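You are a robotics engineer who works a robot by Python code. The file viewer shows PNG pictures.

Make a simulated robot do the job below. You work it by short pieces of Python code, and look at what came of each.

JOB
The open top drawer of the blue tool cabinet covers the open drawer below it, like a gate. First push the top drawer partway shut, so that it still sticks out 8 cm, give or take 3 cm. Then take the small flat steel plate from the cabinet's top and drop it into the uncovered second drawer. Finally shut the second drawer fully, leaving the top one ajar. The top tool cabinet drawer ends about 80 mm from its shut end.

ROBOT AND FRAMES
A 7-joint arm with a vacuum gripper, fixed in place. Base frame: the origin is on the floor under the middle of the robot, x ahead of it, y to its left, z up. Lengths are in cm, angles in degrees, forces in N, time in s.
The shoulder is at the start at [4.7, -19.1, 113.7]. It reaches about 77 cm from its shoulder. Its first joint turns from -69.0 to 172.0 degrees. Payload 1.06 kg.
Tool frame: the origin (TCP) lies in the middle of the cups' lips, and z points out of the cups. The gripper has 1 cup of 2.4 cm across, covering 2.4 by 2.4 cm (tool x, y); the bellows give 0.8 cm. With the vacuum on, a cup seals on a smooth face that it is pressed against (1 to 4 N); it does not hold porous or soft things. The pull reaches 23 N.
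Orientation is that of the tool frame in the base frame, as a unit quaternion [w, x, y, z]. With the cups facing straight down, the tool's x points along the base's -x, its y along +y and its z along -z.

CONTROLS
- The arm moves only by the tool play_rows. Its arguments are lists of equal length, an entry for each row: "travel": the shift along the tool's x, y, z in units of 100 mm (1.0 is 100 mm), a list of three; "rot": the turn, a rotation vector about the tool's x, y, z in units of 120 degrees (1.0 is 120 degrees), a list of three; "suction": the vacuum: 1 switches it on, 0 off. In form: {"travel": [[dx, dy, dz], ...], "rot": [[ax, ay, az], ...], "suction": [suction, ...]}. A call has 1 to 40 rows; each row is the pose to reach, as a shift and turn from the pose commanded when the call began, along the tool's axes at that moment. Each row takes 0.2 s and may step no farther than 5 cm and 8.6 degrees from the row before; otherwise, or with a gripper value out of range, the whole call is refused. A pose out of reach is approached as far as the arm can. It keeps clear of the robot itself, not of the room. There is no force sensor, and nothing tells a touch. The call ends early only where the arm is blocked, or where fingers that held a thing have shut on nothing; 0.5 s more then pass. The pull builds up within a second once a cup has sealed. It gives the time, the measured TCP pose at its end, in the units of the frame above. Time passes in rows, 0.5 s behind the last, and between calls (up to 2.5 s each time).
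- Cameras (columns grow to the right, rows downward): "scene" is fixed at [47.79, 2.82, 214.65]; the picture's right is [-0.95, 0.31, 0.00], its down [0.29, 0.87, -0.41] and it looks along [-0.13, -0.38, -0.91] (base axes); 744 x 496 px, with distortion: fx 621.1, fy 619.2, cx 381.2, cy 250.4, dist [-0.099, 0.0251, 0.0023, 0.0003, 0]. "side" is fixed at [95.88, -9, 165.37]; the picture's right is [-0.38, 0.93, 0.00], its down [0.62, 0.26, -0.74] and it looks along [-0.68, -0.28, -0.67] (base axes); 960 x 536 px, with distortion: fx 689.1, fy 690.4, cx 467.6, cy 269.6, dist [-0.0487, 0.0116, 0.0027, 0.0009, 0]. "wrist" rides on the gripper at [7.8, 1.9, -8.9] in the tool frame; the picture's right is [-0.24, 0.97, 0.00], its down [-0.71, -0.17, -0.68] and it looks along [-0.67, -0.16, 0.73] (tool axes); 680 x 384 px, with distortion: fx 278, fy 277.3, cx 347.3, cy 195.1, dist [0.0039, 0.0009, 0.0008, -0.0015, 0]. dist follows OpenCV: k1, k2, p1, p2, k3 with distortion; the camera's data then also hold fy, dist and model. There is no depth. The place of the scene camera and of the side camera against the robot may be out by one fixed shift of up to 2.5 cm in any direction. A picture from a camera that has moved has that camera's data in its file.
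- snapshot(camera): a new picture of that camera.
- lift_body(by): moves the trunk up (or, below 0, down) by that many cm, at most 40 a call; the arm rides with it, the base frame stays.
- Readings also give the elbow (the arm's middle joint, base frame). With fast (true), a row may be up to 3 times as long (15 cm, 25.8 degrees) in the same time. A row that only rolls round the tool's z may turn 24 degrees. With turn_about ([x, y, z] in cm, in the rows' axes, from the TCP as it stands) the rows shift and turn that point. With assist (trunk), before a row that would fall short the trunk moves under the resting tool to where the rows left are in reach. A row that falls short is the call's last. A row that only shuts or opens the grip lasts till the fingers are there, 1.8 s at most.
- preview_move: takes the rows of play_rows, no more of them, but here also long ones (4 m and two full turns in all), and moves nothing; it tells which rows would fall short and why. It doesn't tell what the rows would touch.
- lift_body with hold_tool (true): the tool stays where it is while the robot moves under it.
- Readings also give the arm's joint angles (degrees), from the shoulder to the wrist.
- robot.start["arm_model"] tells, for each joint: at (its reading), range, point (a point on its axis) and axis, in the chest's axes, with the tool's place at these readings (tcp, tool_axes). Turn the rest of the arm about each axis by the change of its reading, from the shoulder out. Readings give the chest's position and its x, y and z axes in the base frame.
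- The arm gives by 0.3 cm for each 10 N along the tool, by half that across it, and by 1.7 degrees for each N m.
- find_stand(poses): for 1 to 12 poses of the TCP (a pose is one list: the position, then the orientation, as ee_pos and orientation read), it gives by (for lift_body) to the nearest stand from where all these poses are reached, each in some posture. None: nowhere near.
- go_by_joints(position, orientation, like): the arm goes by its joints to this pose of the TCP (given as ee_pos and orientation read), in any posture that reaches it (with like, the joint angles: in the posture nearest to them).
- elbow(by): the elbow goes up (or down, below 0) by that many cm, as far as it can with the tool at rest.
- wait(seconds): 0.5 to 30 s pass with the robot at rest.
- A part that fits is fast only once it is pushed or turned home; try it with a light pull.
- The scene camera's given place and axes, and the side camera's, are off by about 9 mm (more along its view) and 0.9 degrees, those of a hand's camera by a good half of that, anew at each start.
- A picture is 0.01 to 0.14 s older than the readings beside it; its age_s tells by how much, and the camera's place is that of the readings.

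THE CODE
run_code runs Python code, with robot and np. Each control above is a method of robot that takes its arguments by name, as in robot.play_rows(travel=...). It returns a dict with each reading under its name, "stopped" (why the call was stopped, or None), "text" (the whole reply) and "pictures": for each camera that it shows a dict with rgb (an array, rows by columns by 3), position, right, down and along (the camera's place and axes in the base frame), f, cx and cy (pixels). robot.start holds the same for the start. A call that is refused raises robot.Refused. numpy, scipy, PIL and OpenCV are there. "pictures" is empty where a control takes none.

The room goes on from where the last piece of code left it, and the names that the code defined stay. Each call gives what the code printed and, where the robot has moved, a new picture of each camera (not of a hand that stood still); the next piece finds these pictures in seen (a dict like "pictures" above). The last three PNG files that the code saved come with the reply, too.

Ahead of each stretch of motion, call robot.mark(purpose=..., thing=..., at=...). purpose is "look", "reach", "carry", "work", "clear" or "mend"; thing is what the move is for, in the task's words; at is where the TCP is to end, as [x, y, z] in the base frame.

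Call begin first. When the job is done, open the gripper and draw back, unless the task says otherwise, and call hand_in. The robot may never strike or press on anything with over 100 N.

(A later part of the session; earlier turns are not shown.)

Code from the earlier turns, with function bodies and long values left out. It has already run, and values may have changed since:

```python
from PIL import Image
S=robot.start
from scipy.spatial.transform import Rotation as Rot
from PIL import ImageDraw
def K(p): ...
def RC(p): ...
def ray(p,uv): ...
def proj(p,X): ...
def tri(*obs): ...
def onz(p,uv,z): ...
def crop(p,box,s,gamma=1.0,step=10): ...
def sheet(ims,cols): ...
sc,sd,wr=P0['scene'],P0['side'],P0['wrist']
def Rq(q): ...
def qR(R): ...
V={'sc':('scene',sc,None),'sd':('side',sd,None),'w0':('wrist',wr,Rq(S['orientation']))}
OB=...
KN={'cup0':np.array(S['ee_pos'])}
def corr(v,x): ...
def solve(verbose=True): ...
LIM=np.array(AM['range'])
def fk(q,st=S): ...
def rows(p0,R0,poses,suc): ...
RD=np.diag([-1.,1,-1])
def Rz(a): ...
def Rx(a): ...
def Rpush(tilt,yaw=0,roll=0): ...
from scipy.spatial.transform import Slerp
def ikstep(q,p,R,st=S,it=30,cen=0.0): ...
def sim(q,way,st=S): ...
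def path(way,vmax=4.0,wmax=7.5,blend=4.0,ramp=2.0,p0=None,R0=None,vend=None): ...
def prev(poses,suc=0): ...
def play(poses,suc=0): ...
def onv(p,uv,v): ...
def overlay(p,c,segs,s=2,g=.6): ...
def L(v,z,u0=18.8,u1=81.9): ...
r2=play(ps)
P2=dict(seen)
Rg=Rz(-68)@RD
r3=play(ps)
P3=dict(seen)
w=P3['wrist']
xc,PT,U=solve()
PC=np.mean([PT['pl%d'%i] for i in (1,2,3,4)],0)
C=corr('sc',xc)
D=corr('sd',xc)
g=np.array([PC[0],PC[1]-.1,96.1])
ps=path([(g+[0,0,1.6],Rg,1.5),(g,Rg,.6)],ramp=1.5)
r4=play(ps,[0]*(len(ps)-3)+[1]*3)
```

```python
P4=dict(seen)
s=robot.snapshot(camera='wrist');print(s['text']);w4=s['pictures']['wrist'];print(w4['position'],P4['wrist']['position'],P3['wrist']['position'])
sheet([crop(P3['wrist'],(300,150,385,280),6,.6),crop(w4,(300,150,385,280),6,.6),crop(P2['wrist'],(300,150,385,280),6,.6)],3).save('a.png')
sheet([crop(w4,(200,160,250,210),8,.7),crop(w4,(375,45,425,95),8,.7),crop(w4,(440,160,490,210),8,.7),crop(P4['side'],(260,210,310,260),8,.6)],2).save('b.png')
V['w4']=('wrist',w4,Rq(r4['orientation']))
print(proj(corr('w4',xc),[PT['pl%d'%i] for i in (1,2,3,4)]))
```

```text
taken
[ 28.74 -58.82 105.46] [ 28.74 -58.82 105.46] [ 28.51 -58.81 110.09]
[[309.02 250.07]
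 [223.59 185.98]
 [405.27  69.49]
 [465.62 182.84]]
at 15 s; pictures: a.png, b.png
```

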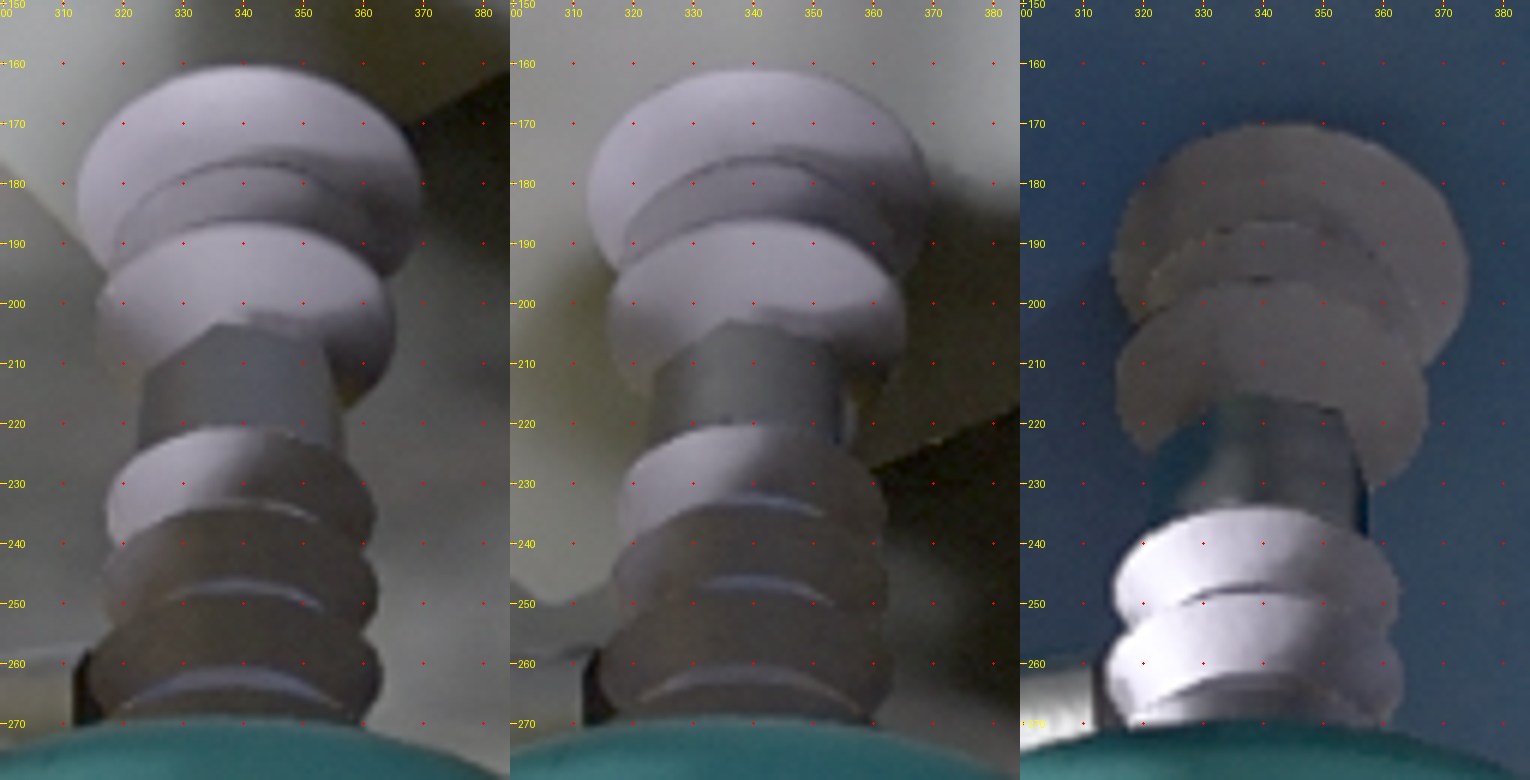

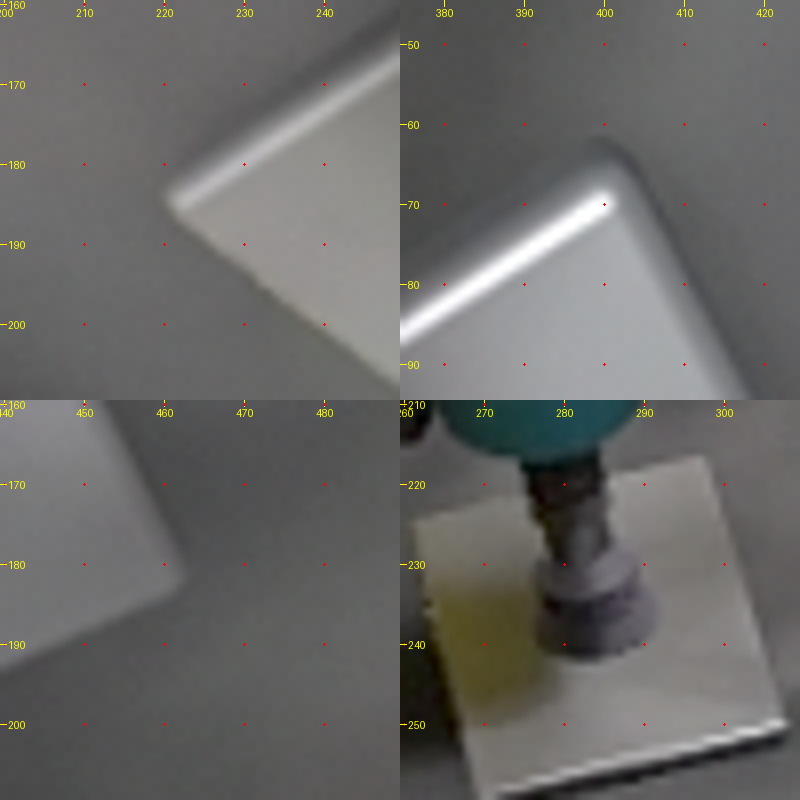

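```python
g2=g-[0,0,.4]
robot.mark(purpose='reach',thing='small flat steel plate',at=g2.tolist())
r5=play([(g-[0,0,.25],Rg),(g2,Rg)],1)
```

```text
time_s: 15.2
ee_pos: [29.95, -66.74, 96.41]
orientation: [0.002, 0.56, 0.829, -0.001]
joint angles: [133.8, 88.9, -110.8, 43.8, -90.9, 91.3, -157.0]
elbow: [8.21, -49.21, 114.14]
joints allow a turn about the tool's z of: [330.0, -10.0]
trunk travel left (down, up): [-42.6, 6.6]
chest position: [2.83, 0.17, 114.5]
chest axes: [[0.9318, -0.0003, -0.3631], [0.0, 1.0, -0.001], [0.3631, 0.0009, 0.9318]]
stopped None aim [ 29.98 -66.86  95.7 ] rot err [-0.22 -0.13 -0.08]
at 15 s; pictures: scene, wrist, side
```

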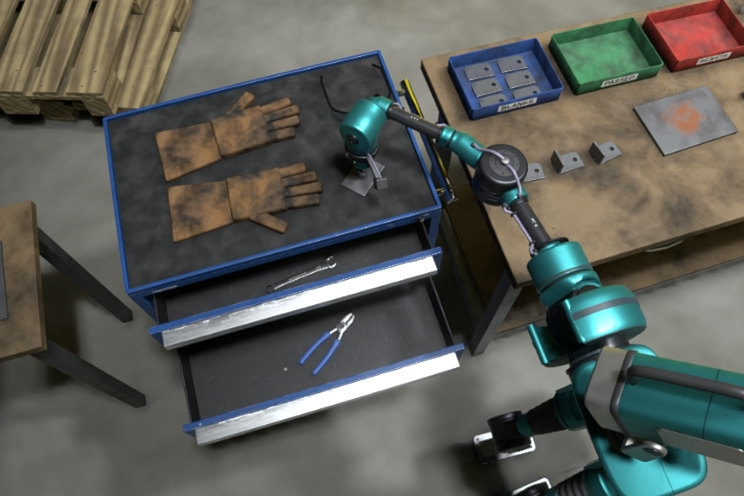

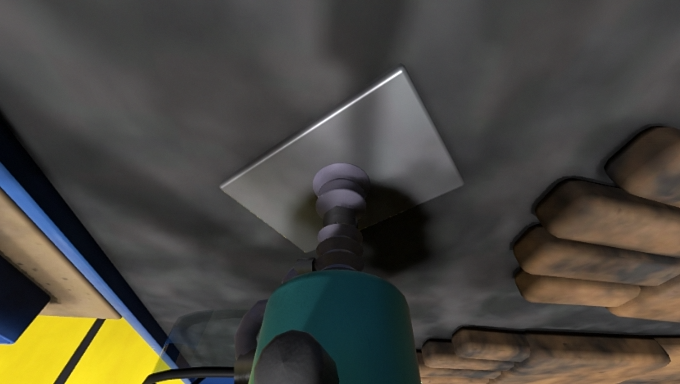

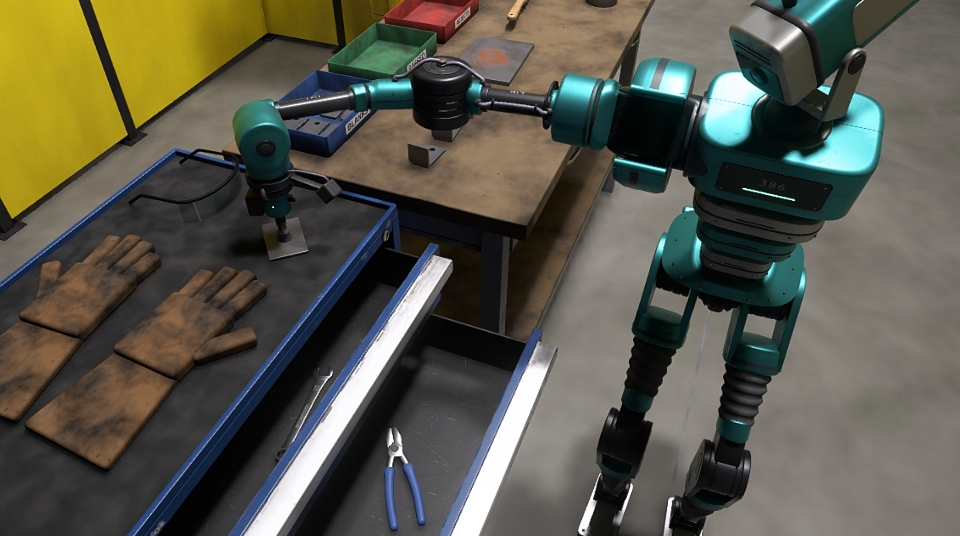

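```python
def near(p1,a1,p2,a2):
    t=np.linalg.lstsq(np.c_[a1,-a2],p2-p1,rcond=None)[0]; return p1+a1*t[0]
def spheres(q,st=S,plate=None):
    t,R,pts,ax=fk(q,st);o=[]
    e3=near(pts[2],ax[2],pts[3],ax[3]);e5=near(pts[4],ax[4],pts[3],ax[3]);k=near(pts[4],ax[4],pts[5],ax[5])
    for s in np.linspace(0,1,12): o.append(('upper',pts[1]+(e3-pts[1])*s,5.5 if s<.4 else 3))
    ec=(e3+e5)/2
    for s in(-2,0,2): o.append(('elbow',ec+ax[3]*s,5.5))
    for s in np.linspace(0,1,14): o.append(('fore',e5+(k-e5)*s,3.2 if s<.5 or s>.9 else 2.6))
    d=(pts[5]-k)/np.linalg.norm(pts[5]-k)
    for s in(-1.5,0,1.5): o.append(('wrist',pts[5]+d*s,5))
    T=lambda v:t+R@np.array(v,float)
    o+=[('flange',T([0,0,-13]),4.4),('body',T([0,0,-9]),2.5),('body',T([0,0,-6.5]),2.6),('hose',T([0,-2.5,-5]),1.3),('box',T([-3,0,-7]),2.7),('cam',T([8.3,2,-9.5]),2.2),('stem',T([0,0,-3]),1.1)]
    if plate is not None: o+=[('plate',T(c),.2) for c in plate]
    return o
def boxes(y1=-45.6,y2=-27.2):
    return {'cab':((16.1,-99.7,10),(83.8,-54.0,97.2)),'top':((18.6,-54,80.8),(81.4,y1,93.15)),'h1':((20.9,y1,90.1),(79.1,y1+3.35,92.8)),
     'f2':((18.6,y2-1.45,68.2),(81.4,y2,80.6)),'h2':((20.9,y2,77.5),(79.1,y2+3.35,80.2)),'w2':((19.5,-54,69),(20.1,y2,77.6)),'fl2':((19.5,-54,68.5),(80.5,y2-1,69.4)),'bench':((-100,-100,86),(5.2,-38,90)),'h3':((20.9,-54,65),(79.1,-50.3,67.7))}
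def clear(q,B,st=S,plate=None,n=4,skip=()):
    out={}
    for nm,c,r in spheres(q,st,plate):
        for b,(lo,hi) in B.items():
            if (nm,b) in skip: continue
            d=np.linalg.norm(np.maximum(0,np.maximum(np.array(lo)-c,c-np.array(hi))))-r
            out[(nm,b)]=min(out.get((nm,b),99),d)
    return [(k[0]+'-'+k[1],round(float(v),1)) for k,v in sorted(out.items(),key=lambda a:a[1])[:n]]
def drawS(p,c,q,st):
    im=Image.fromarray(p['rgb']).resize((p['rgb'].shape[1]*3//2,p['rgb'].shape[0]*3//2));d=ImageDraw.Draw(im)
    for nm,x,r in spheres(q,st):
        u,v=proj(c,x)[0]*1.5;rr=1.5*r*c['f']/((x-c['position'])@c['along']);d.ellipse([u-rr,v-rr,u+rr,v+rr],outline='red')
    return im
drawS(P2['side'],D,r2['joint angles'],r2).save('a.png');drawS(sc,C,S['joint angles'],S).save('b.png')
PL=[Rg.T@(PT['pl%d'%i]-PC) for i in(1,2,3,4)]
for X,Y,Z,yaw,tilt in[(32,-35.5,71.5,-10,0),(33,-37,72.5,-10,15),(33,-37.5,73,-15,25),(33,-37,72.5,-25,20),(34,-36,73,-10,20)]:
    Rd=Rx(-tilt)@Rz(yaw)@RD
    print(X,Y,Z,yaw,tilt)
    q=r5['joint angles']
    for wv in [((PC[0],PC[1],102),Rg),((X,-40,101),Rz(yaw-10)@RD),((X,-34,92),Rd),((X,-35.5,81),Rd),((X,Y,Z),Rd)]:
        q=sim(q,[wv]);print('     ',clear(q,boxes(),plate=PL,n=5))
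```

```text
32 -35.5 71.5 -10 0
[ 29.98 -66.76 102.  ] q [ 142.   87. -105.   42. -101.  101. -158.] e 0.000 elb [  9. -49. 115.] wr [ 30. -67. 120.]
      [('plate-cab', 4.6), ('stem-cab', 6.7), ('hose-cab', 8.5), ('body-cab', 8.7), ('box-cab', 9.1)]
[ 32. -40. 101.] q [ 141.   93. -108.  106.  -88.  102. -146.] e 0.000 elb [  6. -49. 114.] wr [ 32. -40. 119.]
      [('plate-top', 7.7), ('plate-h1', 8.0), ('plate-cab', 10.0), ('stem-h1', 10.3), ('stem-top', 11.1)]
[ 32. -34.  92.] q [ 132.   88. -118.  114.  -92.   83. -143.] e 0.000 elb [  9. -49. 114.] wr [ 32. -34. 110.]
      [('plate-h1', 3.1), ('hose-h1', 5.9), ('plate-top', 6.5), ('box-h1', 7.2), ('body-h1', 7.4)]
[ 32.  -35.5  81. ] q [ 119.   82. -127.  106.  -97.   61. -145.] e 0.000 elb [ 11. -49. 113.] wr [ 32. -36.  99.]
      [('plate-f2', 1.8), ('flange-h1', 2.5), ('plate-h2', 3.3), ('fore-h1', 3.4), ('wrist-h1', 3.4)]
[ 32.  -35.5  71.5] q [ 105.   70. -132.   93.  -97.   43. -143.] e 0.000 elb [ 17. -47. 110.] wr [ 32. -36.  90.]
      [('fore-h1', -2.4), ('wrist-h1', 0.4), ('fore-top', 0.5), ('cam-f2', 1.3), ('plate-f2', 1.7)]
33 -37 72.5 -10 15
[ 29.98 -66.76 102.  ] q [ 142.   87. -105.   42. -101.  101. -158.] e 0.000 elb [  9. -49. 115.] wr [ 30. -67. 120.]
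      [('plate-cab', 4.6), ('stem-cab', 6.7), ('hose-cab', 8.5), ('body-cab', 8.7), ('box-cab', 9.1)]
[ 33. -40. 101.] q [ 140.   91. -108.  104.  -88.  101. -147.] e 0.000 elb [  7. -49. 114.] wr [ 33. -40. 119.]
      [('plate-top', 7.7), ('plate-h1', 8.0), ('plate-cab', 10.0), ('stem-h1', 10.3), ('stem-top', 11.1)]
[ 33. -34.  92.] q [ 130.   79. -117.  117. -102.   90. -132.] e 0.000 elb [ 13. -48. 115.] wr [ 33. -29. 110.]
      [('plate-h1', 3.3), ('plate-top', 6.7), ('hose-h1', 7.3), ('stem-h1', 8.2), ('box-h1', 8.6)]
[ 33.  -35.5  81. ] q [ 117.   73. -124.  109. -111.   72. -128.] e 0.000 elb [ 16. -47. 113.] wr [ 33. -31.  99.]
      [('plate-f2', 1.9), ('plate-h2', 3.3), ('plate-top', 5.1), ('hose-h1', 5.4), ('box-h1', 5.7)]
[ 33.  -37.   72.5] q [ 105.   66. -127.   96. -114.   57. -126.] e 0.000 elb [ 19. -46. 110.] wr [ 33. -32.  90.]
      [('cam-f2', 0.4), ('fore-h1', 1.6), ('plate-fl2', 1.6), ('cam-h2', 1.9), ('flange-f2', 2.3)]
33 -37.5 73 -15 25
[ 29.98 -66.76 102.  ] q [ 142.   87. -105.   42. -101.  101. -158.] e 0.000 elb [  9. -49. 115.] wr [ 30. -67. 120.]
      [('plate-cab', 4.6), ('stem-cab', 6.7), ('hose-cab', 8.5), ('body-cab', 8.7), ('box-cab', 9.1)]
[ 33. -40. 101.] q [ 140.   91. -108.  104.  -88.  101. -142.] e 0.000 elb [  7. -49. 114.] wr [ 33. -40. 119.]
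      [('plate-top', 7.7), ('plate-h1', 8.0), ('plate-cab', 9.9), ('stem-h1', 10.3), ('stem-top', 11.1)]
[ 33. -34.  92.] q [ 129.   73. -118.  119. -108.   96. -119.] e 0.000 elb [ 16. -47. 116.] wr [ 33. -26. 109.]
      [('plate-h1', 3.9), ('plate-top', 7.2), ('hose-h1', 8.2), ('stem-h1', 8.6), ('plate-f2', 9.3)]
[ 33.  -35.5  81. ] q [ 115.   68. -124.  110. -118.   80. -114.] e 0.000 elb [ 18. -46. 113.] wr [ 33. -28.  98.]
      [('plate-f2', 2.4), ('plate-h2', 3.8), ('body-f2', 4.9), ('cam-f2', 5.1), ('stem-f2', 5.3)]
[ 33.  -37.5  73. ] q [ 104.   62. -126.   98. -122.   67. -112.] e 0.000 elb [ 21. -45. 110.] wr [ 33. -30.  90.]
      [('cam-f2', -1.1), ('cam-h2', 0.4), ('flange-f2', 1.0), ('plate-fl2', 1.4), ('flange-h2', 2.2)]
33 -37 72.5 -25 20
[ 29.98 -66.76 102.  ] q [ 142.   87. -105.   42. -101.  101. -158.] e 0.000 elb [  9. -49. 115.] wr [ 30. -67. 120.]
      [('plate-cab', 4.6), ('stem-cab', 6.7), ('hose-cab', 8.5), ('body-cab', 8.7), ('box-cab', 9.1)]
[ 33. -40. 101.] q [ 140.   91. -108.  104.  -88.  101. -132.] e 0.000 elb [  7. -49. 114.] wr [ 33. -40. 119.]
      [('plate-top', 7.7), ('plate-h1', 8.0), ('plate-cab', 9.6), ('stem-h1', 10.3), ('stem-top', 11.1)]
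[ 33. -34.  92.] q [ 130.   76. -117.  118. -105.   93. -113.] e 0.000 elb [ 14. -48. 116.] wr [ 33. -28. 109.]
      [('plate-h1', 3.8), ('plate-top', 7.1), ('hose-h1', 7.8), ('stem-h1', 8.4), ('box-h1', 8.6)]
[ 33.  -35.5  81. ] q [ 116.   71. -124.  110. -115.   76. -109.] e 0.000 elb [ 17. -47. 113.] wr [ 33. -29.  98.]
      [('plate-f2', 2.3), ('plate-h2', 3.8), ('cam-f2', 5.3), ('body-f2', 5.4), ('box-h1', 5.5)]
[ 33.  -37.   72.5] q [ 104.   63. -126.   97. -118.   62. -106.] e 0.000 elb [ 20. -45. 110.] wr [ 33. -31.  90.]
      [('cam-f2', -2.1), ('cam-h2', -0.6), ('flange-f2', 1.3), ('plate-fl2', 1.3), ('flange-h2', 2.6)]
34 -36 73 -10 20
[ 29.98 -66.76 102.  ] q [ 142.   87. -105.   42. -101.  101. -158.] e 0.000 elb [  9. -49. 115.] wr [ 30. -67. 120.]
      [('plate-cab', 4.6), ('stem-cab', 6.7), ('hose-cab', 8.5), ('body-cab', 8.7), ('box-cab', 9.1)]
[ 34. -40. 101.] q [ 140.   89. -108.  102.  -87.  100. -147.] e 0.000 elb [  8. -49. 115.] wr [ 34. -40. 119.]
      [('plate-top', 7.7), ('plate-h1', 8.0), ('plate-cab', 10.0), ('stem-h1', 10.3), ('stem-top', 11.1)]
[ 34. -34.  92.] q [ 130.   74. -117.  116. -105.   93. -129.] e 0.000 elb [ 15. -47. 116.] wr [ 34. -28. 109.]
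      [('plate-h1', 3.5), ('plate-top', 6.8), ('hose-h1', 7.7), ('stem-h1', 8.4), ('box-h1', 9.1)]
[ 34.  -35.5  81. ] q [ 116.   69. -123.  107. -114.   75. -125.] e 0.000 elb [ 18. -46. 113.] wr [ 34. -29.  98.]
      [('plate-f2', 2.0), ('plate-h2', 3.5), ('plate-top', 5.3), ('body-f2', 5.4), ('stem-f2', 5.6)]
[ 34. -36.  73.] q [ 104.   62. -125.   97. -117.   63. -121.] e 0.000 elb [ 21. -45. 110.] wr [ 34. -30.  90.]
      [('cam-f2', -1.3), ('cam-h2', 0.2), ('flange-f2', 1.1), ('plate-fl2', 1.7), ('body-f2', 1.9)]
at 15 s; pictures: a.png, b.png
```

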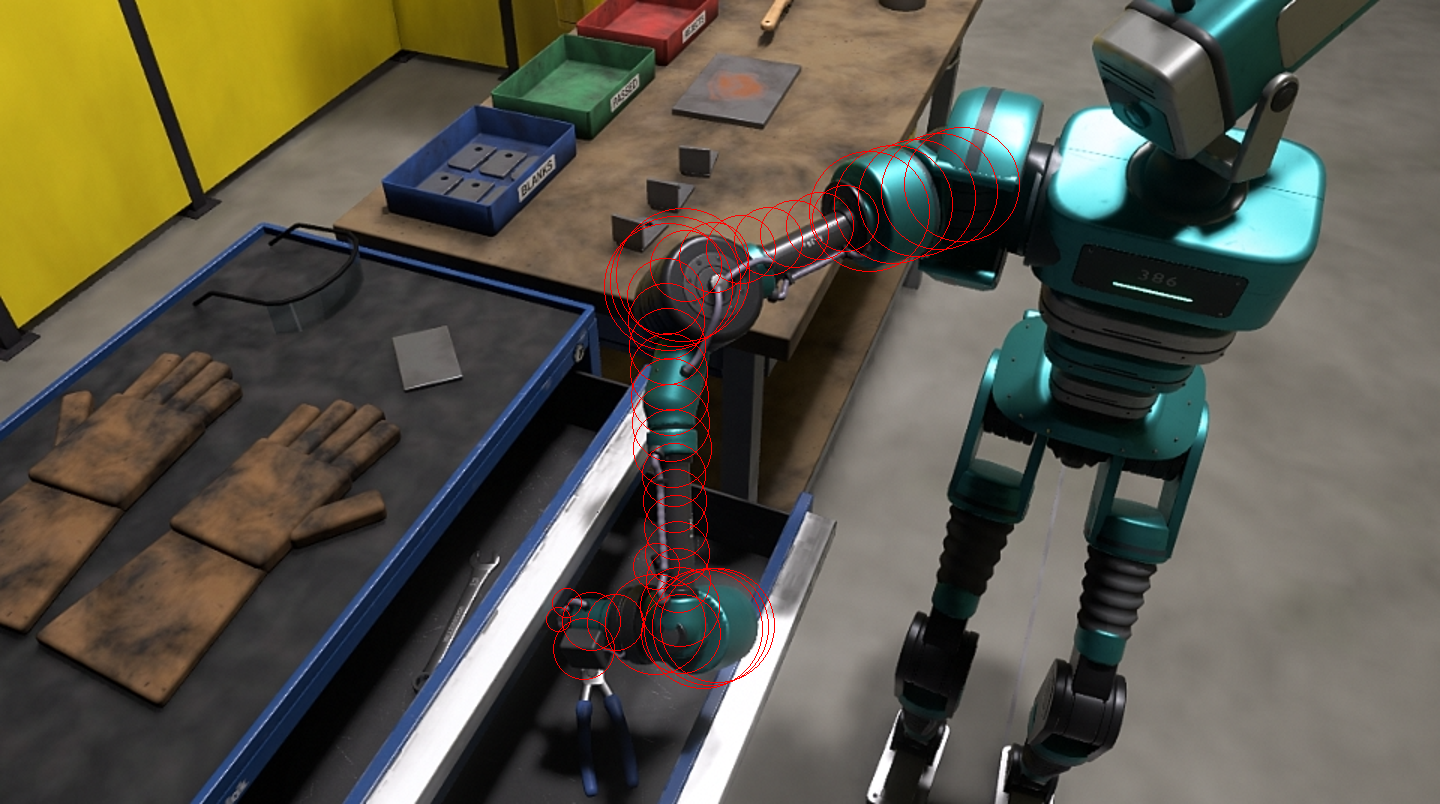

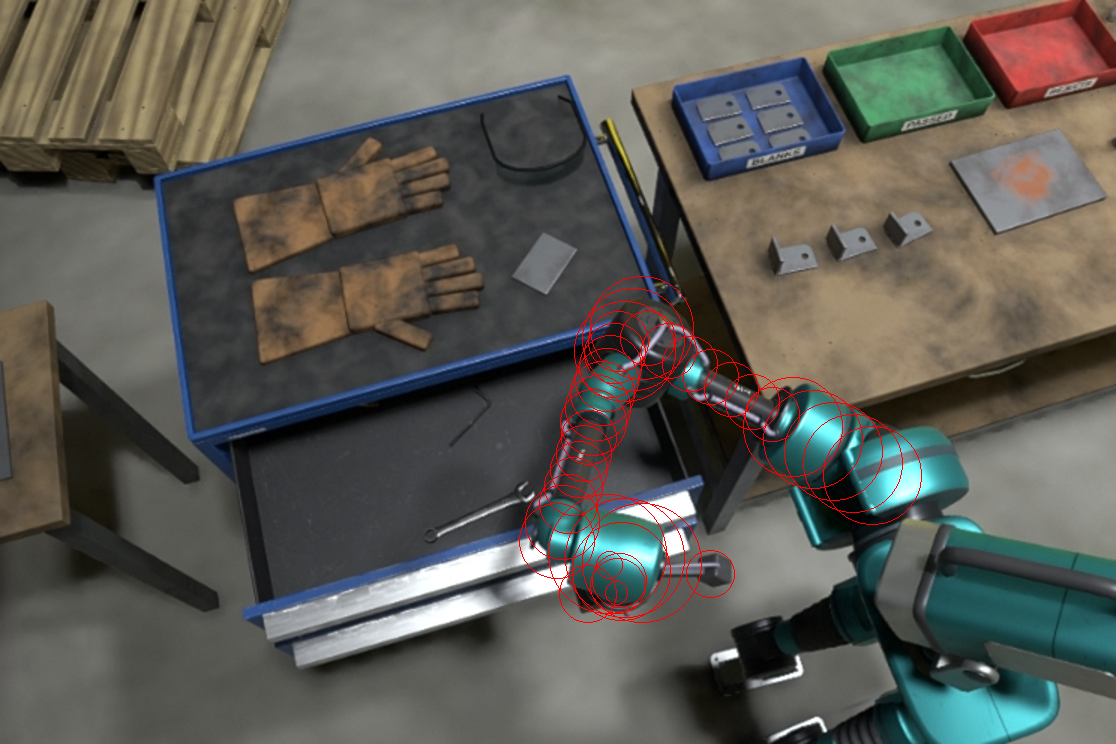

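```python
def Ry(a): return Rot.from_euler('y',a,degrees=True).as_matrix()
def simq(q,way,st=S,n=8):
    p,R=fk(q,st)[:2];Q=[];emax=0
    for pn,Rn in way:
        pn=np.array(pn,float);sl=Slerp([0,1],Rot.from_matrix([R,Rn]))
        for s in np.linspace(0,1,n+1)[1:]:
            q,e=ikstep(q,p+(pn-p)*s,sl(s).as_matrix(),st);Q.append(q);emax=max(e,emax)
        p,R=pn,Rn
    return Q,emax
qa=simq(r5['joint angles'],[((PC[0],PC[1],102),Rg),((33,-40,101),Rz(-20)@RD)],n=20)[0][-1]
res=[]
for X in(31,33):
 for Y in(-37,-38.5):
  for yaw in(0,12,24):
   for tilt in(15,20,26):
    for pit in(-10,0,10):
     Rd=Ry(pit)@Rx(-tilt)@Rz(yaw)@RD
     Z=69.4+2.3-min((Rd@c)[2] for c in PL)
     Q,e=simq(qa,[((X,-34,92),Rd),((X,Y,Z),Rd)],n=5)
     cl=clear(Q[-1],boxes(),plate=PL,skip=[('plate','fl2')])
     res.append((cl[0][1],X,Y,round(Z,1),yaw,tilt,pit,round(e,3),round(min(q[6] for q in Q)),cl))
res.sort(reverse=True)
for r in res[:14]: print(r)
```

```text
(2.7, 33, -38.5, np.float64(73.7), 24, 20, -10, np.float64(0.0), -157, [('cam-w2', 2.7), ('fore-h1', 2.8), ('flange-f2', 3.0), ('box-f2', 3.6)])
(2.5, 33, -37, np.float64(73.2), 24, 15, -10, np.float64(0.0), -162, [('cam-w2', 2.5), ('fore-h1', 2.6), ('flange-f2', 2.7), ('box-f2', 2.7)])
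(2.2, 33, -38.5, np.float64(74.0), 24, 26, 0, np.float64(0.0), -158, [('flange-f2', 2.2), ('box-f2', 3.0), ('flange-h2', 3.4), ('body-f2', 3.6)])
(2.2, 33, -38.5, np.float64(74.0), 12, 26, 0, np.float64(0.0), -148, [('flange-f2', 2.2), ('flange-h2', 3.5), ('box-f2', 3.5), ('cam-f2', 3.6)])
(2.2, 31, -38.5, np.float64(74.0), 24, 26, 0, np.float64(0.0), -156, [('flange-f2', 2.2), ('box-f2', 3.0), ('flange-h2', 3.4), ('body-f2', 3.6)])
(2.2, 31, -38.5, np.float64(74.0), 12, 26, 0, np.float64(0.0), -148, [('flange-f2', 2.2), ('cam-w2', 3.2), ('flange-h2', 3.5), ('box-f2', 3.5)])
(2.1, 33, -37, np.float64(73.5), 12, 20, 0, np.float64(0.0), -150, [('flange-f2', 2.1), ('box-f2', 2.7), ('body-f2', 3.0), ('cam-f2', 3.0)])
(2.1, 33, -38.5, np.float64(74.2), 0, 26, 10, np.float64(0.0), -146, [('flange-f2', 2.1), ('cam-f2', 2.4), ('fore-h1', 3.2), ('flange-h2', 3.4)])
(2.1, 33, -38.5, np.float64(74.1), 24, 26, -10, np.float64(0.0), -152, [('flange-f2', 2.1), ('cam-w2', 3.0), ('box-f2', 3.0), ('flange-h2', 3.4)])
(2.1, 33, -38.5, np.float64(73.5), 12, 20, -10, np.float64(0.0), -148, [('cam-w2', 2.1), ('fore-h1', 2.8), ('flange-f2', 2.9), ('box-f2', 4.2)])
(2.1, 31, -37, np.float64(73.5), 12, 20, 0, np.float64(0.0), -150, [('flange-f2', 2.1), ('box-f2', 2.7), ('body-f2', 3.0), ('cam-f2', 3.0)])
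(2.1, 31, -38.5, np.float64(74.2), 0, 26, 10, np.float64(0.0), -146, [('flange-f2', 2.1), ('cam-f2', 2.4), ('fore-h1', 3.1), ('flange-h2', 3.4)])
(2.1, 31, -38.5, np.float64(74.1), 24, 26, -10, np.float64(0.0), -152, [('cam-w2', 2.1), ('flange-f2', 2.1), ('box-f2', 3.0), ('flange-h2', 3.4)])
(2.1, 31, -38.5, np.float64(73.5), 24, 20, 0, np.float64(0.0), -161, [('fore-h1', 2.1), ('flange-f2', 3.0), ('box-f2', 3.6), ('cam-w2', 3.7)])
at 15 s; pictures: none, as the robot has not moved
```

```python
ps=[(g2,Rg)]+path([((g[0],g[1],98),Rg,1.2),((g[0]+.2,g[1]+1.5,101.5),Rg,2)],ramp=1.5)
robot.mark(purpose='carry',thing='small flat steel plate',at=[float(v) for v in ps[-1][0]])
r6=play(ps,1)
```

```text
time_s: 16.9
ee_pos: [30.23, -65.48, 101.67]
orientation: [0.0, 0.561, 0.828, -0.002]
joint angles: [139.8, 89.1, -102.4, 48.1, -100.8, 102.1, -154.1]
elbow: [8.33, -49.2, 114.68]
joints allow a turn about the tool's z of: [320.0, -10.0]
trunk travel left (down, up): [-42.6, 6.6]
chest position: [2.86, -0.03, 114.37]
chest axes: [[0.9314, 0.0001, -0.364], [0.0, 1.0, 0.0002], [0.364, -0.0001, 0.9314]]
stopped None aim [ 30.18 -65.36 101.5 ] rot err [-0.19  0.13 -0.24]
at 17 s; pictures: scene, wrist, side
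```

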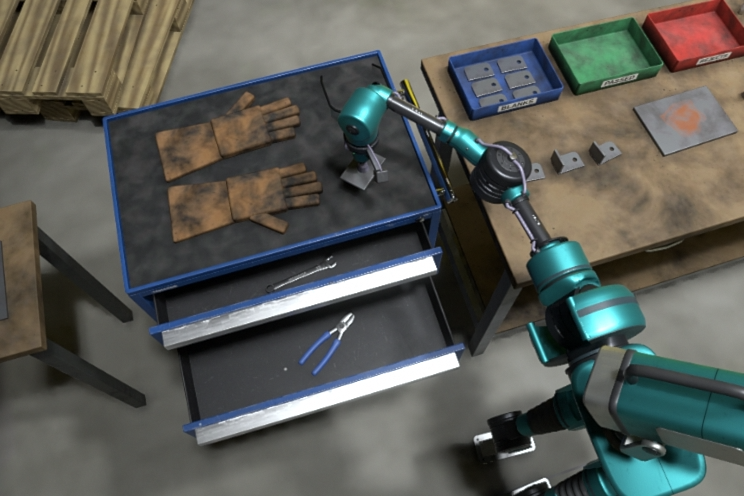

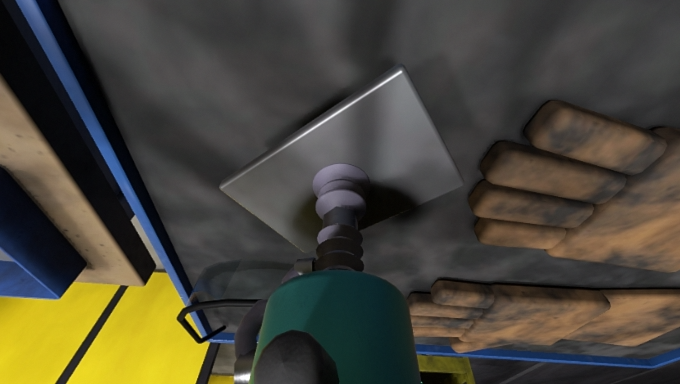

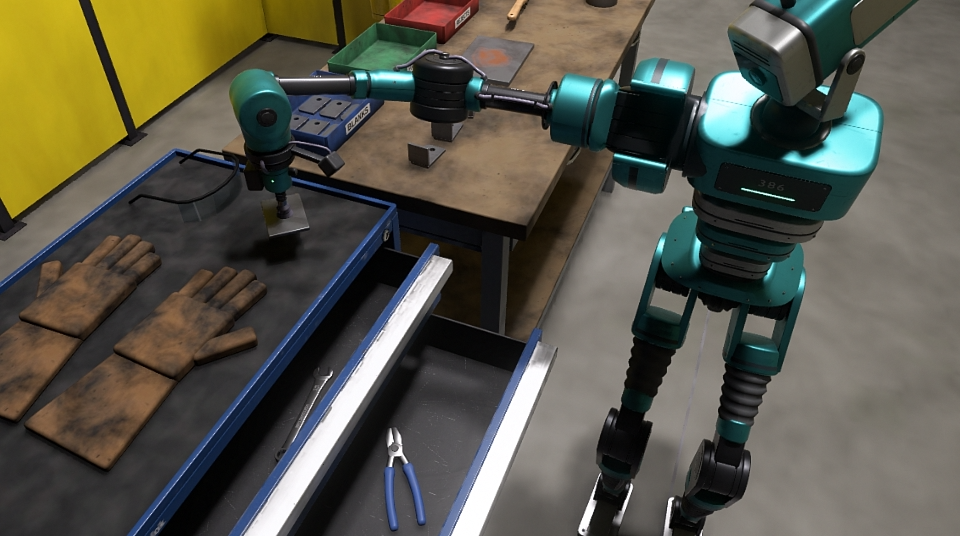

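```python
Rd=Ry(-3)@Rx(-22)@Rz(12)@RD
def check(ps,q,B,plate=None,st=S,skip=(),show=True):
    m=99
    for i,(p,R) in enumerate(ps):
        Q,e=simq(q,[(p,R)],st,n=2);q=Q[-1]
        cl=clear(q,B(p) if callable(B) else B,st,plate,n=3,skip=skip);m=min(m,cl[0][1])
        if show: print(i,p.round(1),q.round(0),'%.2f'%e,fk(q,st)[2][3].round(0),cl)
    return q,m
w=[((31.5,-49,102),Rx(-3)@Rz(-40)@RD),((32.3,-35,99),Rx(-11)@Rz(-10)@RD),((32.5,-33.5,91),Ry(-2)@Rx(-19)@Rz(6)@RD),((32.5,-36.5,82.5),Rd,2.2)]
ps=path(w,vmax=2.8,wmax=6.5,ramp=2.5)
q,m=check(ps,r6['joint angles'],boxes(),PL)
t=prev(ps+[((32.5,-38,73.8),Rd)],1);print(m,t)
if m>2 and t=='every row is in reach':
    robot.mark(purpose='carry',thing='small flat steel plate',at=[32.5,-36.5,82.5])
    r7=play(ps,1)
    print(clear(r7['joint angles'],boxes(),r7,PL))
    check(path([((32.5,-38,73.8),Rd,1.8)]),r7['joint angles'],boxes(),PL,r7)
```

```text
0 [ 30.2 -64.8 101.5] [ 140.   90. -103.   50. -100.  102. -154.] 0.00 [  8. -49. 115.] [('plate-cab', 4.1), ('stem-cab', 6.2), ('hose-cab', 8.0)]
1 [ 30.4 -63.2 101.6] [ 140.   92. -102.   56. -100.  103. -152.] 0.00 [  7. -49. 114.] [('plate-cab', 4.1), ('stem-cab', 6.3), ('hose-cab', 8.1)]
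2 [ 30.6 -60.7 101.6] [ 140.   94. -102.   64. -100.  104. -151.] 0.00 [  6. -49. 114.] [('plate-cab', 4.2), ('stem-cab', 6.3), ('hose-cab', 8.2)]
3 [ 30.8 -58.  101.7] [ 140.   95. -102.   72.  -99.  105. -149.] 0.00 [  5. -49. 113.] [('plate-cab', 4.3), ('stem-cab', 6.4), ('hose-cab', 8.3)]
4 [ 31.  -55.2 101.8] [ 140.   96. -102.   79.  -98.  105. -148.] 0.00 [  4. -49. 113.] [('plate-cab', 4.5), ('stem-cab', 6.5), ('plate-top', 8.3)]
5 [ 31.2 -52.5 101.9] [ 140.   97. -102.   86.  -97.  106. -146.] 0.00 [  4. -49. 113.] [('plate-cab', 4.6), ('stem-cab', 6.8), ('plate-top', 8.3)]
6 [ 31.4 -49.8 101.8] [ 140.   97. -102.   91.  -96.  106. -145.] 0.00 [  4. -49. 113.] [('plate-cab', 4.7), ('stem-cab', 7.7), ('plate-top', 8.3)]
7 [ 31.6 -47.1 101.5] [ 139.   96. -103.   97.  -95.  105. -144.] 0.00 [  5. -49. 113.] [('plate-cab', 4.9), ('plate-top', 8.2), ('plate-h1', 8.2)]
8 [ 31.8 -44.4 101. ] [ 139.   95. -104.  102.  -95.  105. -143.] 0.00 [  5. -49. 113.] [('plate-cab', 6.2), ('plate-h1', 7.8), ('plate-top', 8.1)]
9 [ 31.9 -41.8 100.5] [ 138.   93. -105.  107.  -95.  104. -142.] 0.00 [  6. -49. 114.] [('plate-top', 7.6), ('plate-h1', 8.0), ('plate-cab', 8.4)]
10 [ 32.1 -39.1  99.9] [ 137.   90. -106.  111.  -95.  102. -141.] 0.00 [  8. -49. 114.] [('plate-top', 7.5), ('plate-h1', 7.5), ('stem-h1', 9.6)]
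11 [ 32.2 -36.7  99.1] [ 136.   87. -107.  115.  -95.  101. -140.] 0.00 [  9. -49. 115.] [('plate-h1', 7.0), ('plate-top', 7.8), ('stem-h1', 10.0)]
12 [ 32.3 -35.1  97.5] [ 134.   84. -109.  117.  -97.   99. -140.] 0.00 [ 11. -49. 115.] [('plate-h1', 6.0), ('plate-top', 7.6), ('stem-h1', 9.8)]
13 [ 32.4 -34.3  95.1] [ 131.   81. -111.  119. -101.   96. -141.] 0.00 [ 12. -49. 115.] [('plate-h1', 4.5), ('plate-top', 6.9), ('hose-h1', 9.1)]
14 [ 32.5 -33.9  92.5] [ 128.   79. -114.  120. -105.   93. -142.] 0.00 [ 13. -48. 115.] [('plate-h1', 3.4), ('plate-top', 6.5), ('hose-h1', 7.8)]
15 [ 32.5 -34.   90.1] [ 126.   78. -116.  120. -109.   90. -143.] 0.00 [ 14. -48. 115.] [('plate-h1', 3.0), ('plate-top', 6.4), ('hose-h1', 6.8)]
16 [ 32.5 -34.6  88. ] [ 123.   77. -118.  119. -112.   87. -143.] 0.00 [ 14. -48. 114.] [('plate-h1', 2.5), ('plate-f2', 5.5), ('hose-h1', 5.8)]
17 [ 32.5 -35.3  86. ] [ 121.   77. -119.  117. -114.   84. -144.] 0.00 [ 14. -48. 114.] [('plate-h1', 2.8), ('plate-f2', 3.7), ('plate-h2', 4.8)]
18 [ 32.5 -35.9  84.1] [ 119.   76. -121.  115. -117.   81. -145.] 0.00 [ 15. -48. 114.] [('plate-f2', 2.6), ('plate-h2', 4.1), ('plate-h1', 4.1)]
19 [ 32.5 -36.4  82.9] [ 117.   75. -121.  114. -118.   79. -145.] 0.00 [ 15. -48. 113.] [('plate-f2', 2.6), ('plate-h2', 4.1), ('plate-top', 4.1)]
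20 [ 32.5 -36.5  82.5] [ 117.   75. -122.  114. -119.   79. -145.] 0.00 [ 15. -48. 113.] [('plate-f2', 2.7), ('plate-top', 4.0), ('plate-h2', 4.2)]
2.5 every row is in reach
time_s: 21.6
ee_pos: [32.43, -36.55, 82.5]
orientation: [0.004, -0.096, 0.977, -0.191]
joint angles: [119.1, 74.7, -123.9, 113.8, -118.0, 78.4, -144.7]
elbow: [15.19, -47.67, 113.48]
joints allow a turn about the tool's z of: [320.0, -30.0]
trunk travel left (down, up): [-42.6, 6.6]
chest position: [2.75, 0.0, 114.42]
chest axes: [[0.9306, 0.0, -0.366], [0.0, 1.0, 0.0001], [0.366, -0.0001, 0.9306]]
stopped None aim [ 32.5 -36.5  82.5] rot err [ 0.15  0.16 -0.22]
[('plate-f2', 2.8), ('plate-top', 3.9), ('plate-h2', 4.2), ('hose-h1', 4.3)]
0 [ 32.5 -36.6  82.1] [ 118.   74. -124.  113. -119.   77. -144.] 0.00 [ 15. -47. 113.] [('plate-f2', 2.8), ('plate-top', 3.9), ('plate-h2', 4.2)]
1 [ 32.5 -36.8  80.8] [ 117.   73. -125.  112. -120.   75. -144.] 0.00 [ 16. -47. 113.] [('plate-f2', 3.0), ('plate-top', 3.7), ('plate-h2', 4.5)]
2 [ 32.5 -37.1  79. ] [ 114.   72. -126.  109. -121.   72. -143.] 0.00 [ 16. -47. 113.] [('plate-f2', 3.3), ('plate-top', 3.4), ('box-f2', 4.4)]
3 [ 32.5 -37.4  77.3] [ 112.   70. -126.  107. -122.   70. -142.] 0.00 [ 17. -47. 112.] [('plate-top', 3.4), ('plate-f2', 3.6), ('box-f2', 3.6)]
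4 [ 32.5 -37.7  75.5] [ 109.   68. -127.  104. -123.   67. -141.] 0.00 [ 18. -46. 111.] [('box-f2', 3.3), ('flange-f2', 3.7), ('plate-f2', 3.9)]
5 [ 32.5 -37.9  74.2] [ 107.   67. -127.  102. -123.   65. -140.] 0.00 [ 18. -46. 111.] [('plate-fl2', 2.6), ('flange-f2', 2.8), ('box-f2', 3.4)]
6 [ 32.5 -38.   73.8] [ 107.   67. -127.  102. -123.   64. -140.] 0.00 [ 19. -46. 111.] [('plate-fl2', 2.2), ('flange-f2', 2.5), ('fore-h1', 3.3)]
at 22 s; pictures: scene, wrist, side
```

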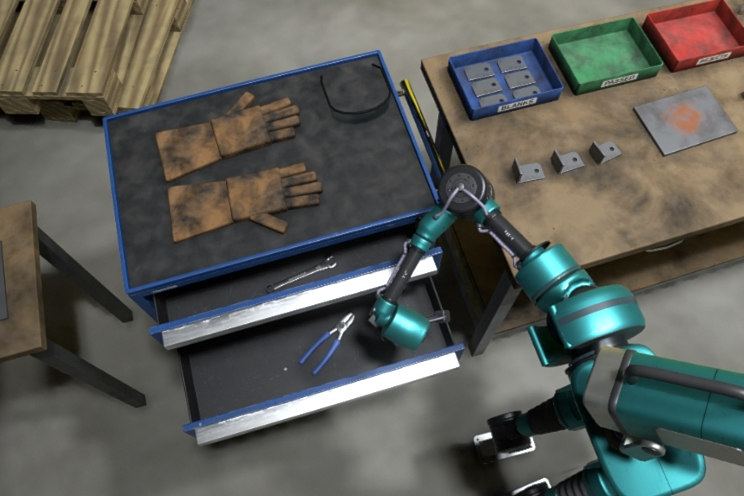

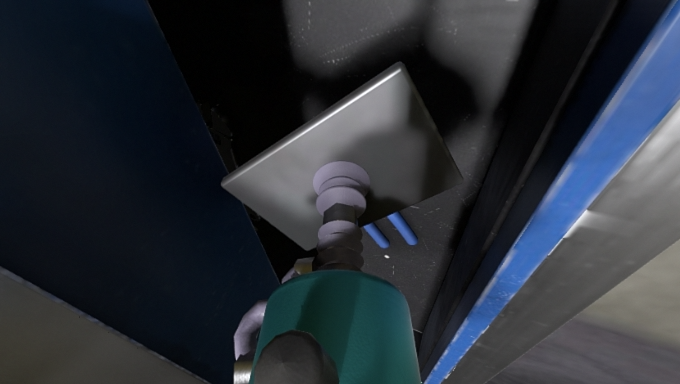

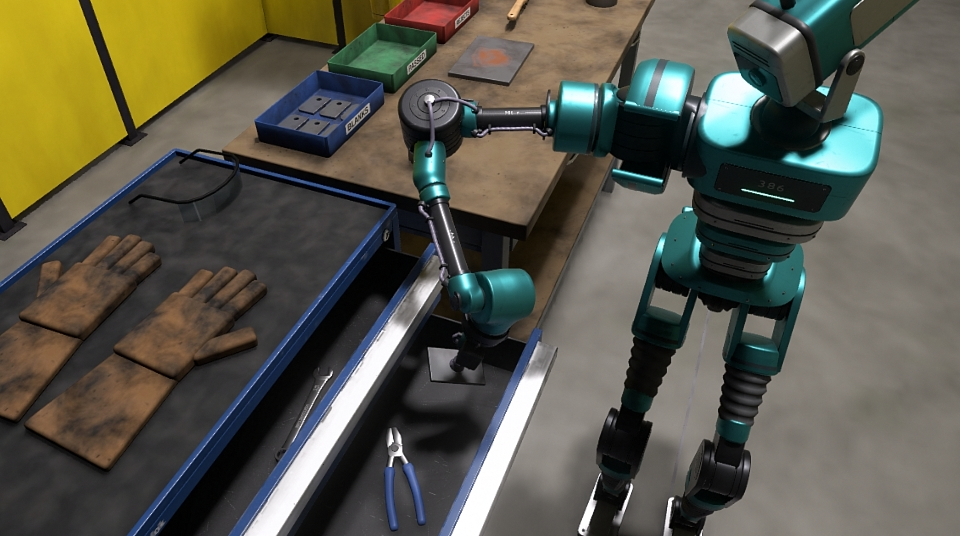

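```python
tgt=np.array([32.5,-38,73.3])
ps=path([(tgt,Rd,1.8)])
robot.mark(purpose='carry',thing='small flat steel plate',at=tgt.tolist())
r8=play(ps+[(tgt,Rd)]*2,[1]*(len(ps)+1)+[0])
print(clear(r8['joint angles'],boxes(),r8))
```

```text
time_s: 23.8
ee_pos: [32.47, -38.08, 73.23]
orientation: [0.004, -0.096, 0.977, -0.192]
joint angles: [102.0, 67.1, -122.5, 100.8, -124.2, 64.7, -140.5]
elbow: [18.11, -46.04, 110.06]
joints allow a turn about the tool's z of: [320.0, -40.0]
trunk travel left (down, up): [-42.6, 6.6]
chest position: [2.7, -0.03, 114.51]
chest axes: [[0.9323, 0.0, -0.3618], [0.0, 1.0, 0.0], [0.3618, 0.0, 0.9323]]
stopped None aim [ 32.5 -38.   73.3] rot err [ 0.04  0.15 -0.22]
[('flange-f2', 2.2), ('fore-h1', 2.8), ('cam-w2', 3.1), ('cam-f2', 3.5)]
at 24 s; pictures: scene, wrist, side
```

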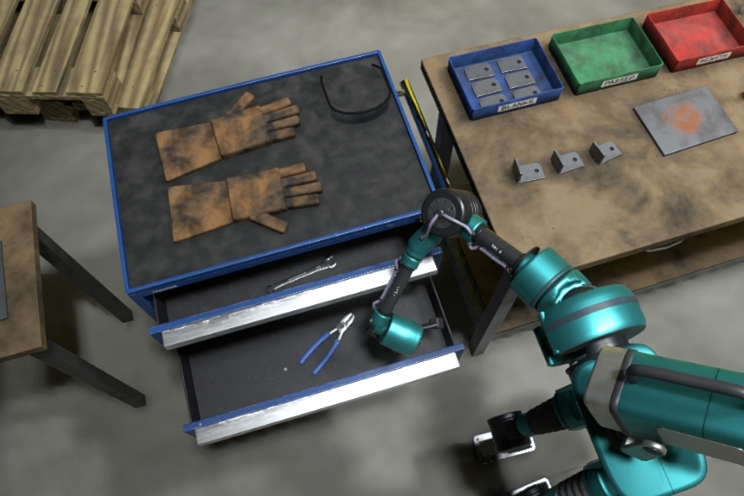

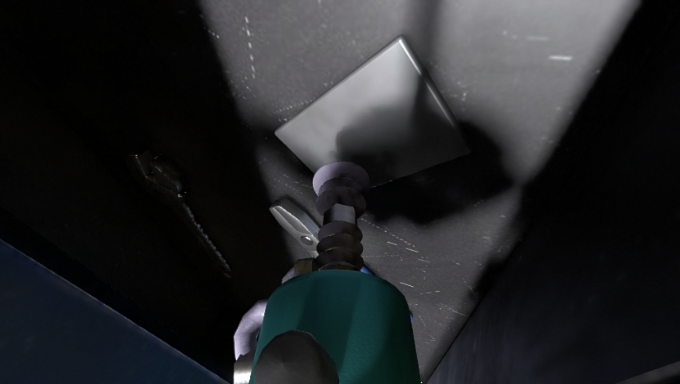

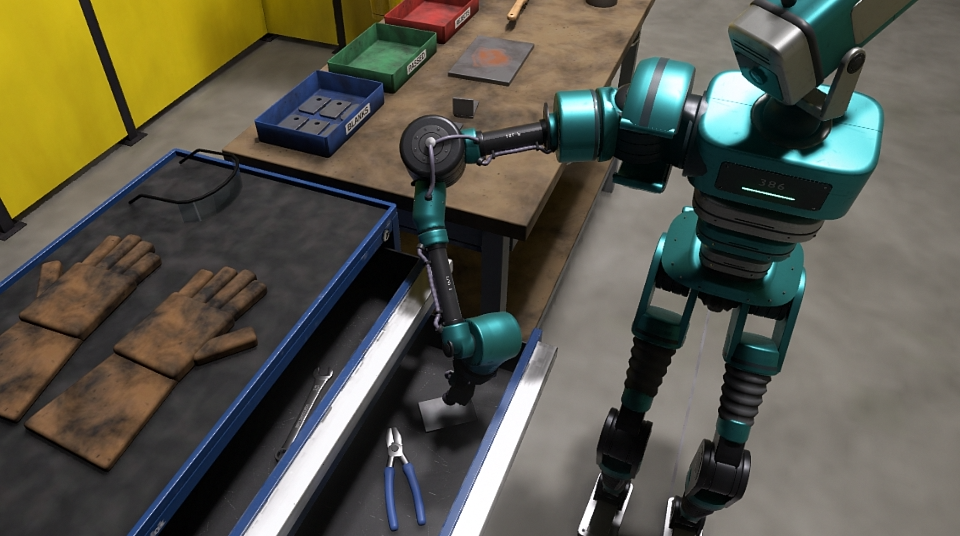

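```python
def swivel(q,deg,st=S):
    p,R=fk(q,st)[:2];q=np.array(q,float)
    for k in range(int(abs(deg)//2)):
        t,Rc,pts,ax=fk(q,st);J=np.vstack([np.cross(ax,t-pts).T/30,ax.T]);n=np.linalg.svd(J)[2][-1]
        n=n/n[2]*-1
        q,e=ikstep(np.clip(q+n*2*np.sign(deg),LIM[:,0],LIM[:,1]),p,R,st)
    return q
SK=[('stem','f2'),('stem','cab'),('stem','h2'),('stem','fl2')]
def way2(X,yaw,tilt,roll=0,Z=72.7):
    Rq2=Rpush(tilt,yaw,roll);sl=Slerp([0,1],Rot.from_matrix([Rd,Rq2]))
    return [((33,-35,84),Rd,2.5),((33+(X-33)*.45,-27,86),sl(.2).as_matrix()),((33+(X-33)*.85,-19.5,83),sl(.55).as_matrix()),((X,-19.5,74.5),Rq2),((X,-22,Z+.3),Rq2,2)],Rq2
for X in(36,42,48):
  for yaw in(0,10):
    for tilt in(0,10,18):
        w,Rq2=way2(X,yaw,tilt)
        Q,e=simq(r8['joint angles'],[a[:2] for a in w]+[((X,-40,72.7),Rq2),((X,-54.5,72.7),Rq2)],n=5)
        B=boxes(y2=-53.9)
        print(X,yaw,tilt,'e%.2f'%e,Q[24].round(0),Q[-1].round(0),clear(Q[-1],B,n=3,skip=SK),[clear(swivel(Q[-1],d),B,n=1,skip=SK) for d in(-16,16)])
```

```text
36 0 0 e0.08 [  84.   -4. -147.   46. -111.  115. -111.] [  84.   31. -146.   45. -134.   88. -116.] [('hose-h2', 1.2), ('body-h2', 2.8), ('body-h3', 2.9)] [[('hose-h2', 1.2)], [('hose-h2', 1.2)]]
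36 0 10 e0.00 [  89.    1. -141.   57. -111.  112. -106.] [  91.   37. -146.   56. -134.   83. -116.] [('hose-h2', 0.3), ('fore-h1', 1.6), ('body-h2', 1.8)] [[('fore-h1', 0.0)], [('hose-h2', 0.3)]]
36 0 18 e0.00 [  90.    8. -131.   65. -117.  111. -106.] [  96.   41. -145.   62. -133.   78. -118.] [('hose-h2', -0.4), ('fore-h1', 0.3), ('flange-top', 1.0)] [[('fore-h1', -1.1)], [('hose-h2', -0.4)]]
36 10 0 e0.07 [  85.   -3. -146.   55. -119.  115. -108.] [  85.   35. -146.   56. -146.   90. -111.] [('hose-h2', 1.2), ('fore-h1', 2.5), ('cam-h3', 2.6)] [[('fore-h1', 0.7)], [('hose-h2', 1.2)]]
36 10 10 e0.00 [  90.    1. -142.   65. -118.  111. -104.] [  92.   40. -147.   65. -146.   84. -112.] [('hose-h2', 0.2), ('fore-h1', 1.0), ('body-h2', 1.8)] [[('fore-h1', -0.7)], [('hose-h2', 0.2)]]
36 10 18 e0.00 [  90.    9. -131.   73. -126.  112. -106.] [  97.   44. -146.   71. -145.   78. -114.] [('hose-h2', -0.4), ('fore-h1', 0.0), ('flange-top', 0.8)] [[('fore-h1', -1.4)], [('hose-h2', -0.4)]]
42 0 0 e0.00 [  79.  -10. -146.   21. -119.  111. -128.] [  75.   21. -144.   13. -129.   77. -133.] [('hose-h2', 1.2), ('body-h2', 2.8), ('body-h3', 2.9)] [[('hose-h2', 1.2)], [('hose-h2', 1.2)]]
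42 0 10 e0.00 [  85.   -0. -130.   40. -126.  111. -122.] [  85.   31. -137.   36. -134.   78. -129.] [('hose-h2', 0.3), ('body-h2', 1.8), ('box-h2', 1.9)] [[('hose-h2', 0.3)], [('hose-h2', 0.3)]]
42 0 18 e0.00 [  88.    5. -125.   50. -126.  109. -120.] [  90.   37. -133.   45. -135.   75. -131.] [('hose-h2', -0.4), ('flange-top', 1.0), ('body-h2', 1.0)] [[('hose-h2', -0.4)], [('hose-h2', -0.4)]]
42 10 0 e0.00 [  83.   -6. -145.   39. -125.  111. -121.] [  82.   27. -146.   35. -141.   80. -121.] [('hose-h2', 1.2), ('cam-h3', 2.6), ('body-h2', 2.8)] [[('hose-h2', 1.2)], [('hose-h2', 1.2)]]
42 10 10 e0.00 [  86.    3. -130.   52. -133.  112. -120.] [  89.   35. -140.   49. -144.   78. -122.] [('hose-h2', 0.2), ('body-h2', 1.8), ('box-h2', 2.2)] [[('hose-h2', 0.2)], [('hose-h2', 0.2)]]
42 10 18 e0.00 [  90.    7. -127.   60. -131.  108. -118.] [  93.   40. -138.   56. -143.   73. -125.] [('hose-h2', -0.4), ('fore-h1', 0.7), ('flange-top', 0.8)] [[('fore-h1', -0.6)], [('hose-h2', -0.4)]]
48 0 0 e0.38 [  77.  -15. -128.    7. -142.  107. -143.] [  75.    8. -127.    8. -147.   86. -140.] [('hose-top', 7.4), ('stem-top', 7.7), ('body-top', 8.7)] [[('hose-top', 7.4)], [('hose-top', 7.4)]]
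48 0 10 e0.05 [  80.   -7. -121.   16. -139.  103. -138.] [  78.   23. -103.   12. -159.   71. -146.] [('hose-h2', -0.3), ('body-h2', 1.3), ('box-h2', 1.6)] [[('hose-h2', -0.3)], [('hose-h2', -0.3)]]
48 0 18 e0.02 [  83.   -5. -122.   20. -131.  100. -137.] [  80.   24. -117.   11. -138.   65. -150.] [('hose-h2', -0.7), ('flange-top', 0.8), ('body-h2', 0.8)] [[('hose-h2', -0.7)], [('hose-h2', -0.7)]]
48 10 0 e0.05 [  75.  -12. -132.   10. -143.  101. -139.] [  75.   20. -128.   11. -151.   70. -135.] [('hose-h2', 0.6), ('body-h2', 2.1), ('box-h2', 2.7)] [[('hose-h2', 0.6)], [('hose-h2', 0.6)]]
48 10 10 e0.00 [  83.   -4. -126.   28. -139.  102. -134.] [  80.   24. -128.   17. -144.   65. -139.] [('hose-h2', 0.2), ('body-h2', 1.8), ('box-h2', 2.2)] [[('hose-h2', 0.2)], [('hose-h2', 0.2)]]
48 10 18 e0.00 [  88.    1. -125.   40. -134.  100. -131.] [  86.   31. -130.   31. -140.   65. -139.] [('hose-h2', -0.4), ('flange-top', 0.8), ('body-h2', 0.9)] [[('hose-h2', -0.4)], [('hose-h2', -0.4)]]
at 24 s; pictures: none, as the robot has not moved
```

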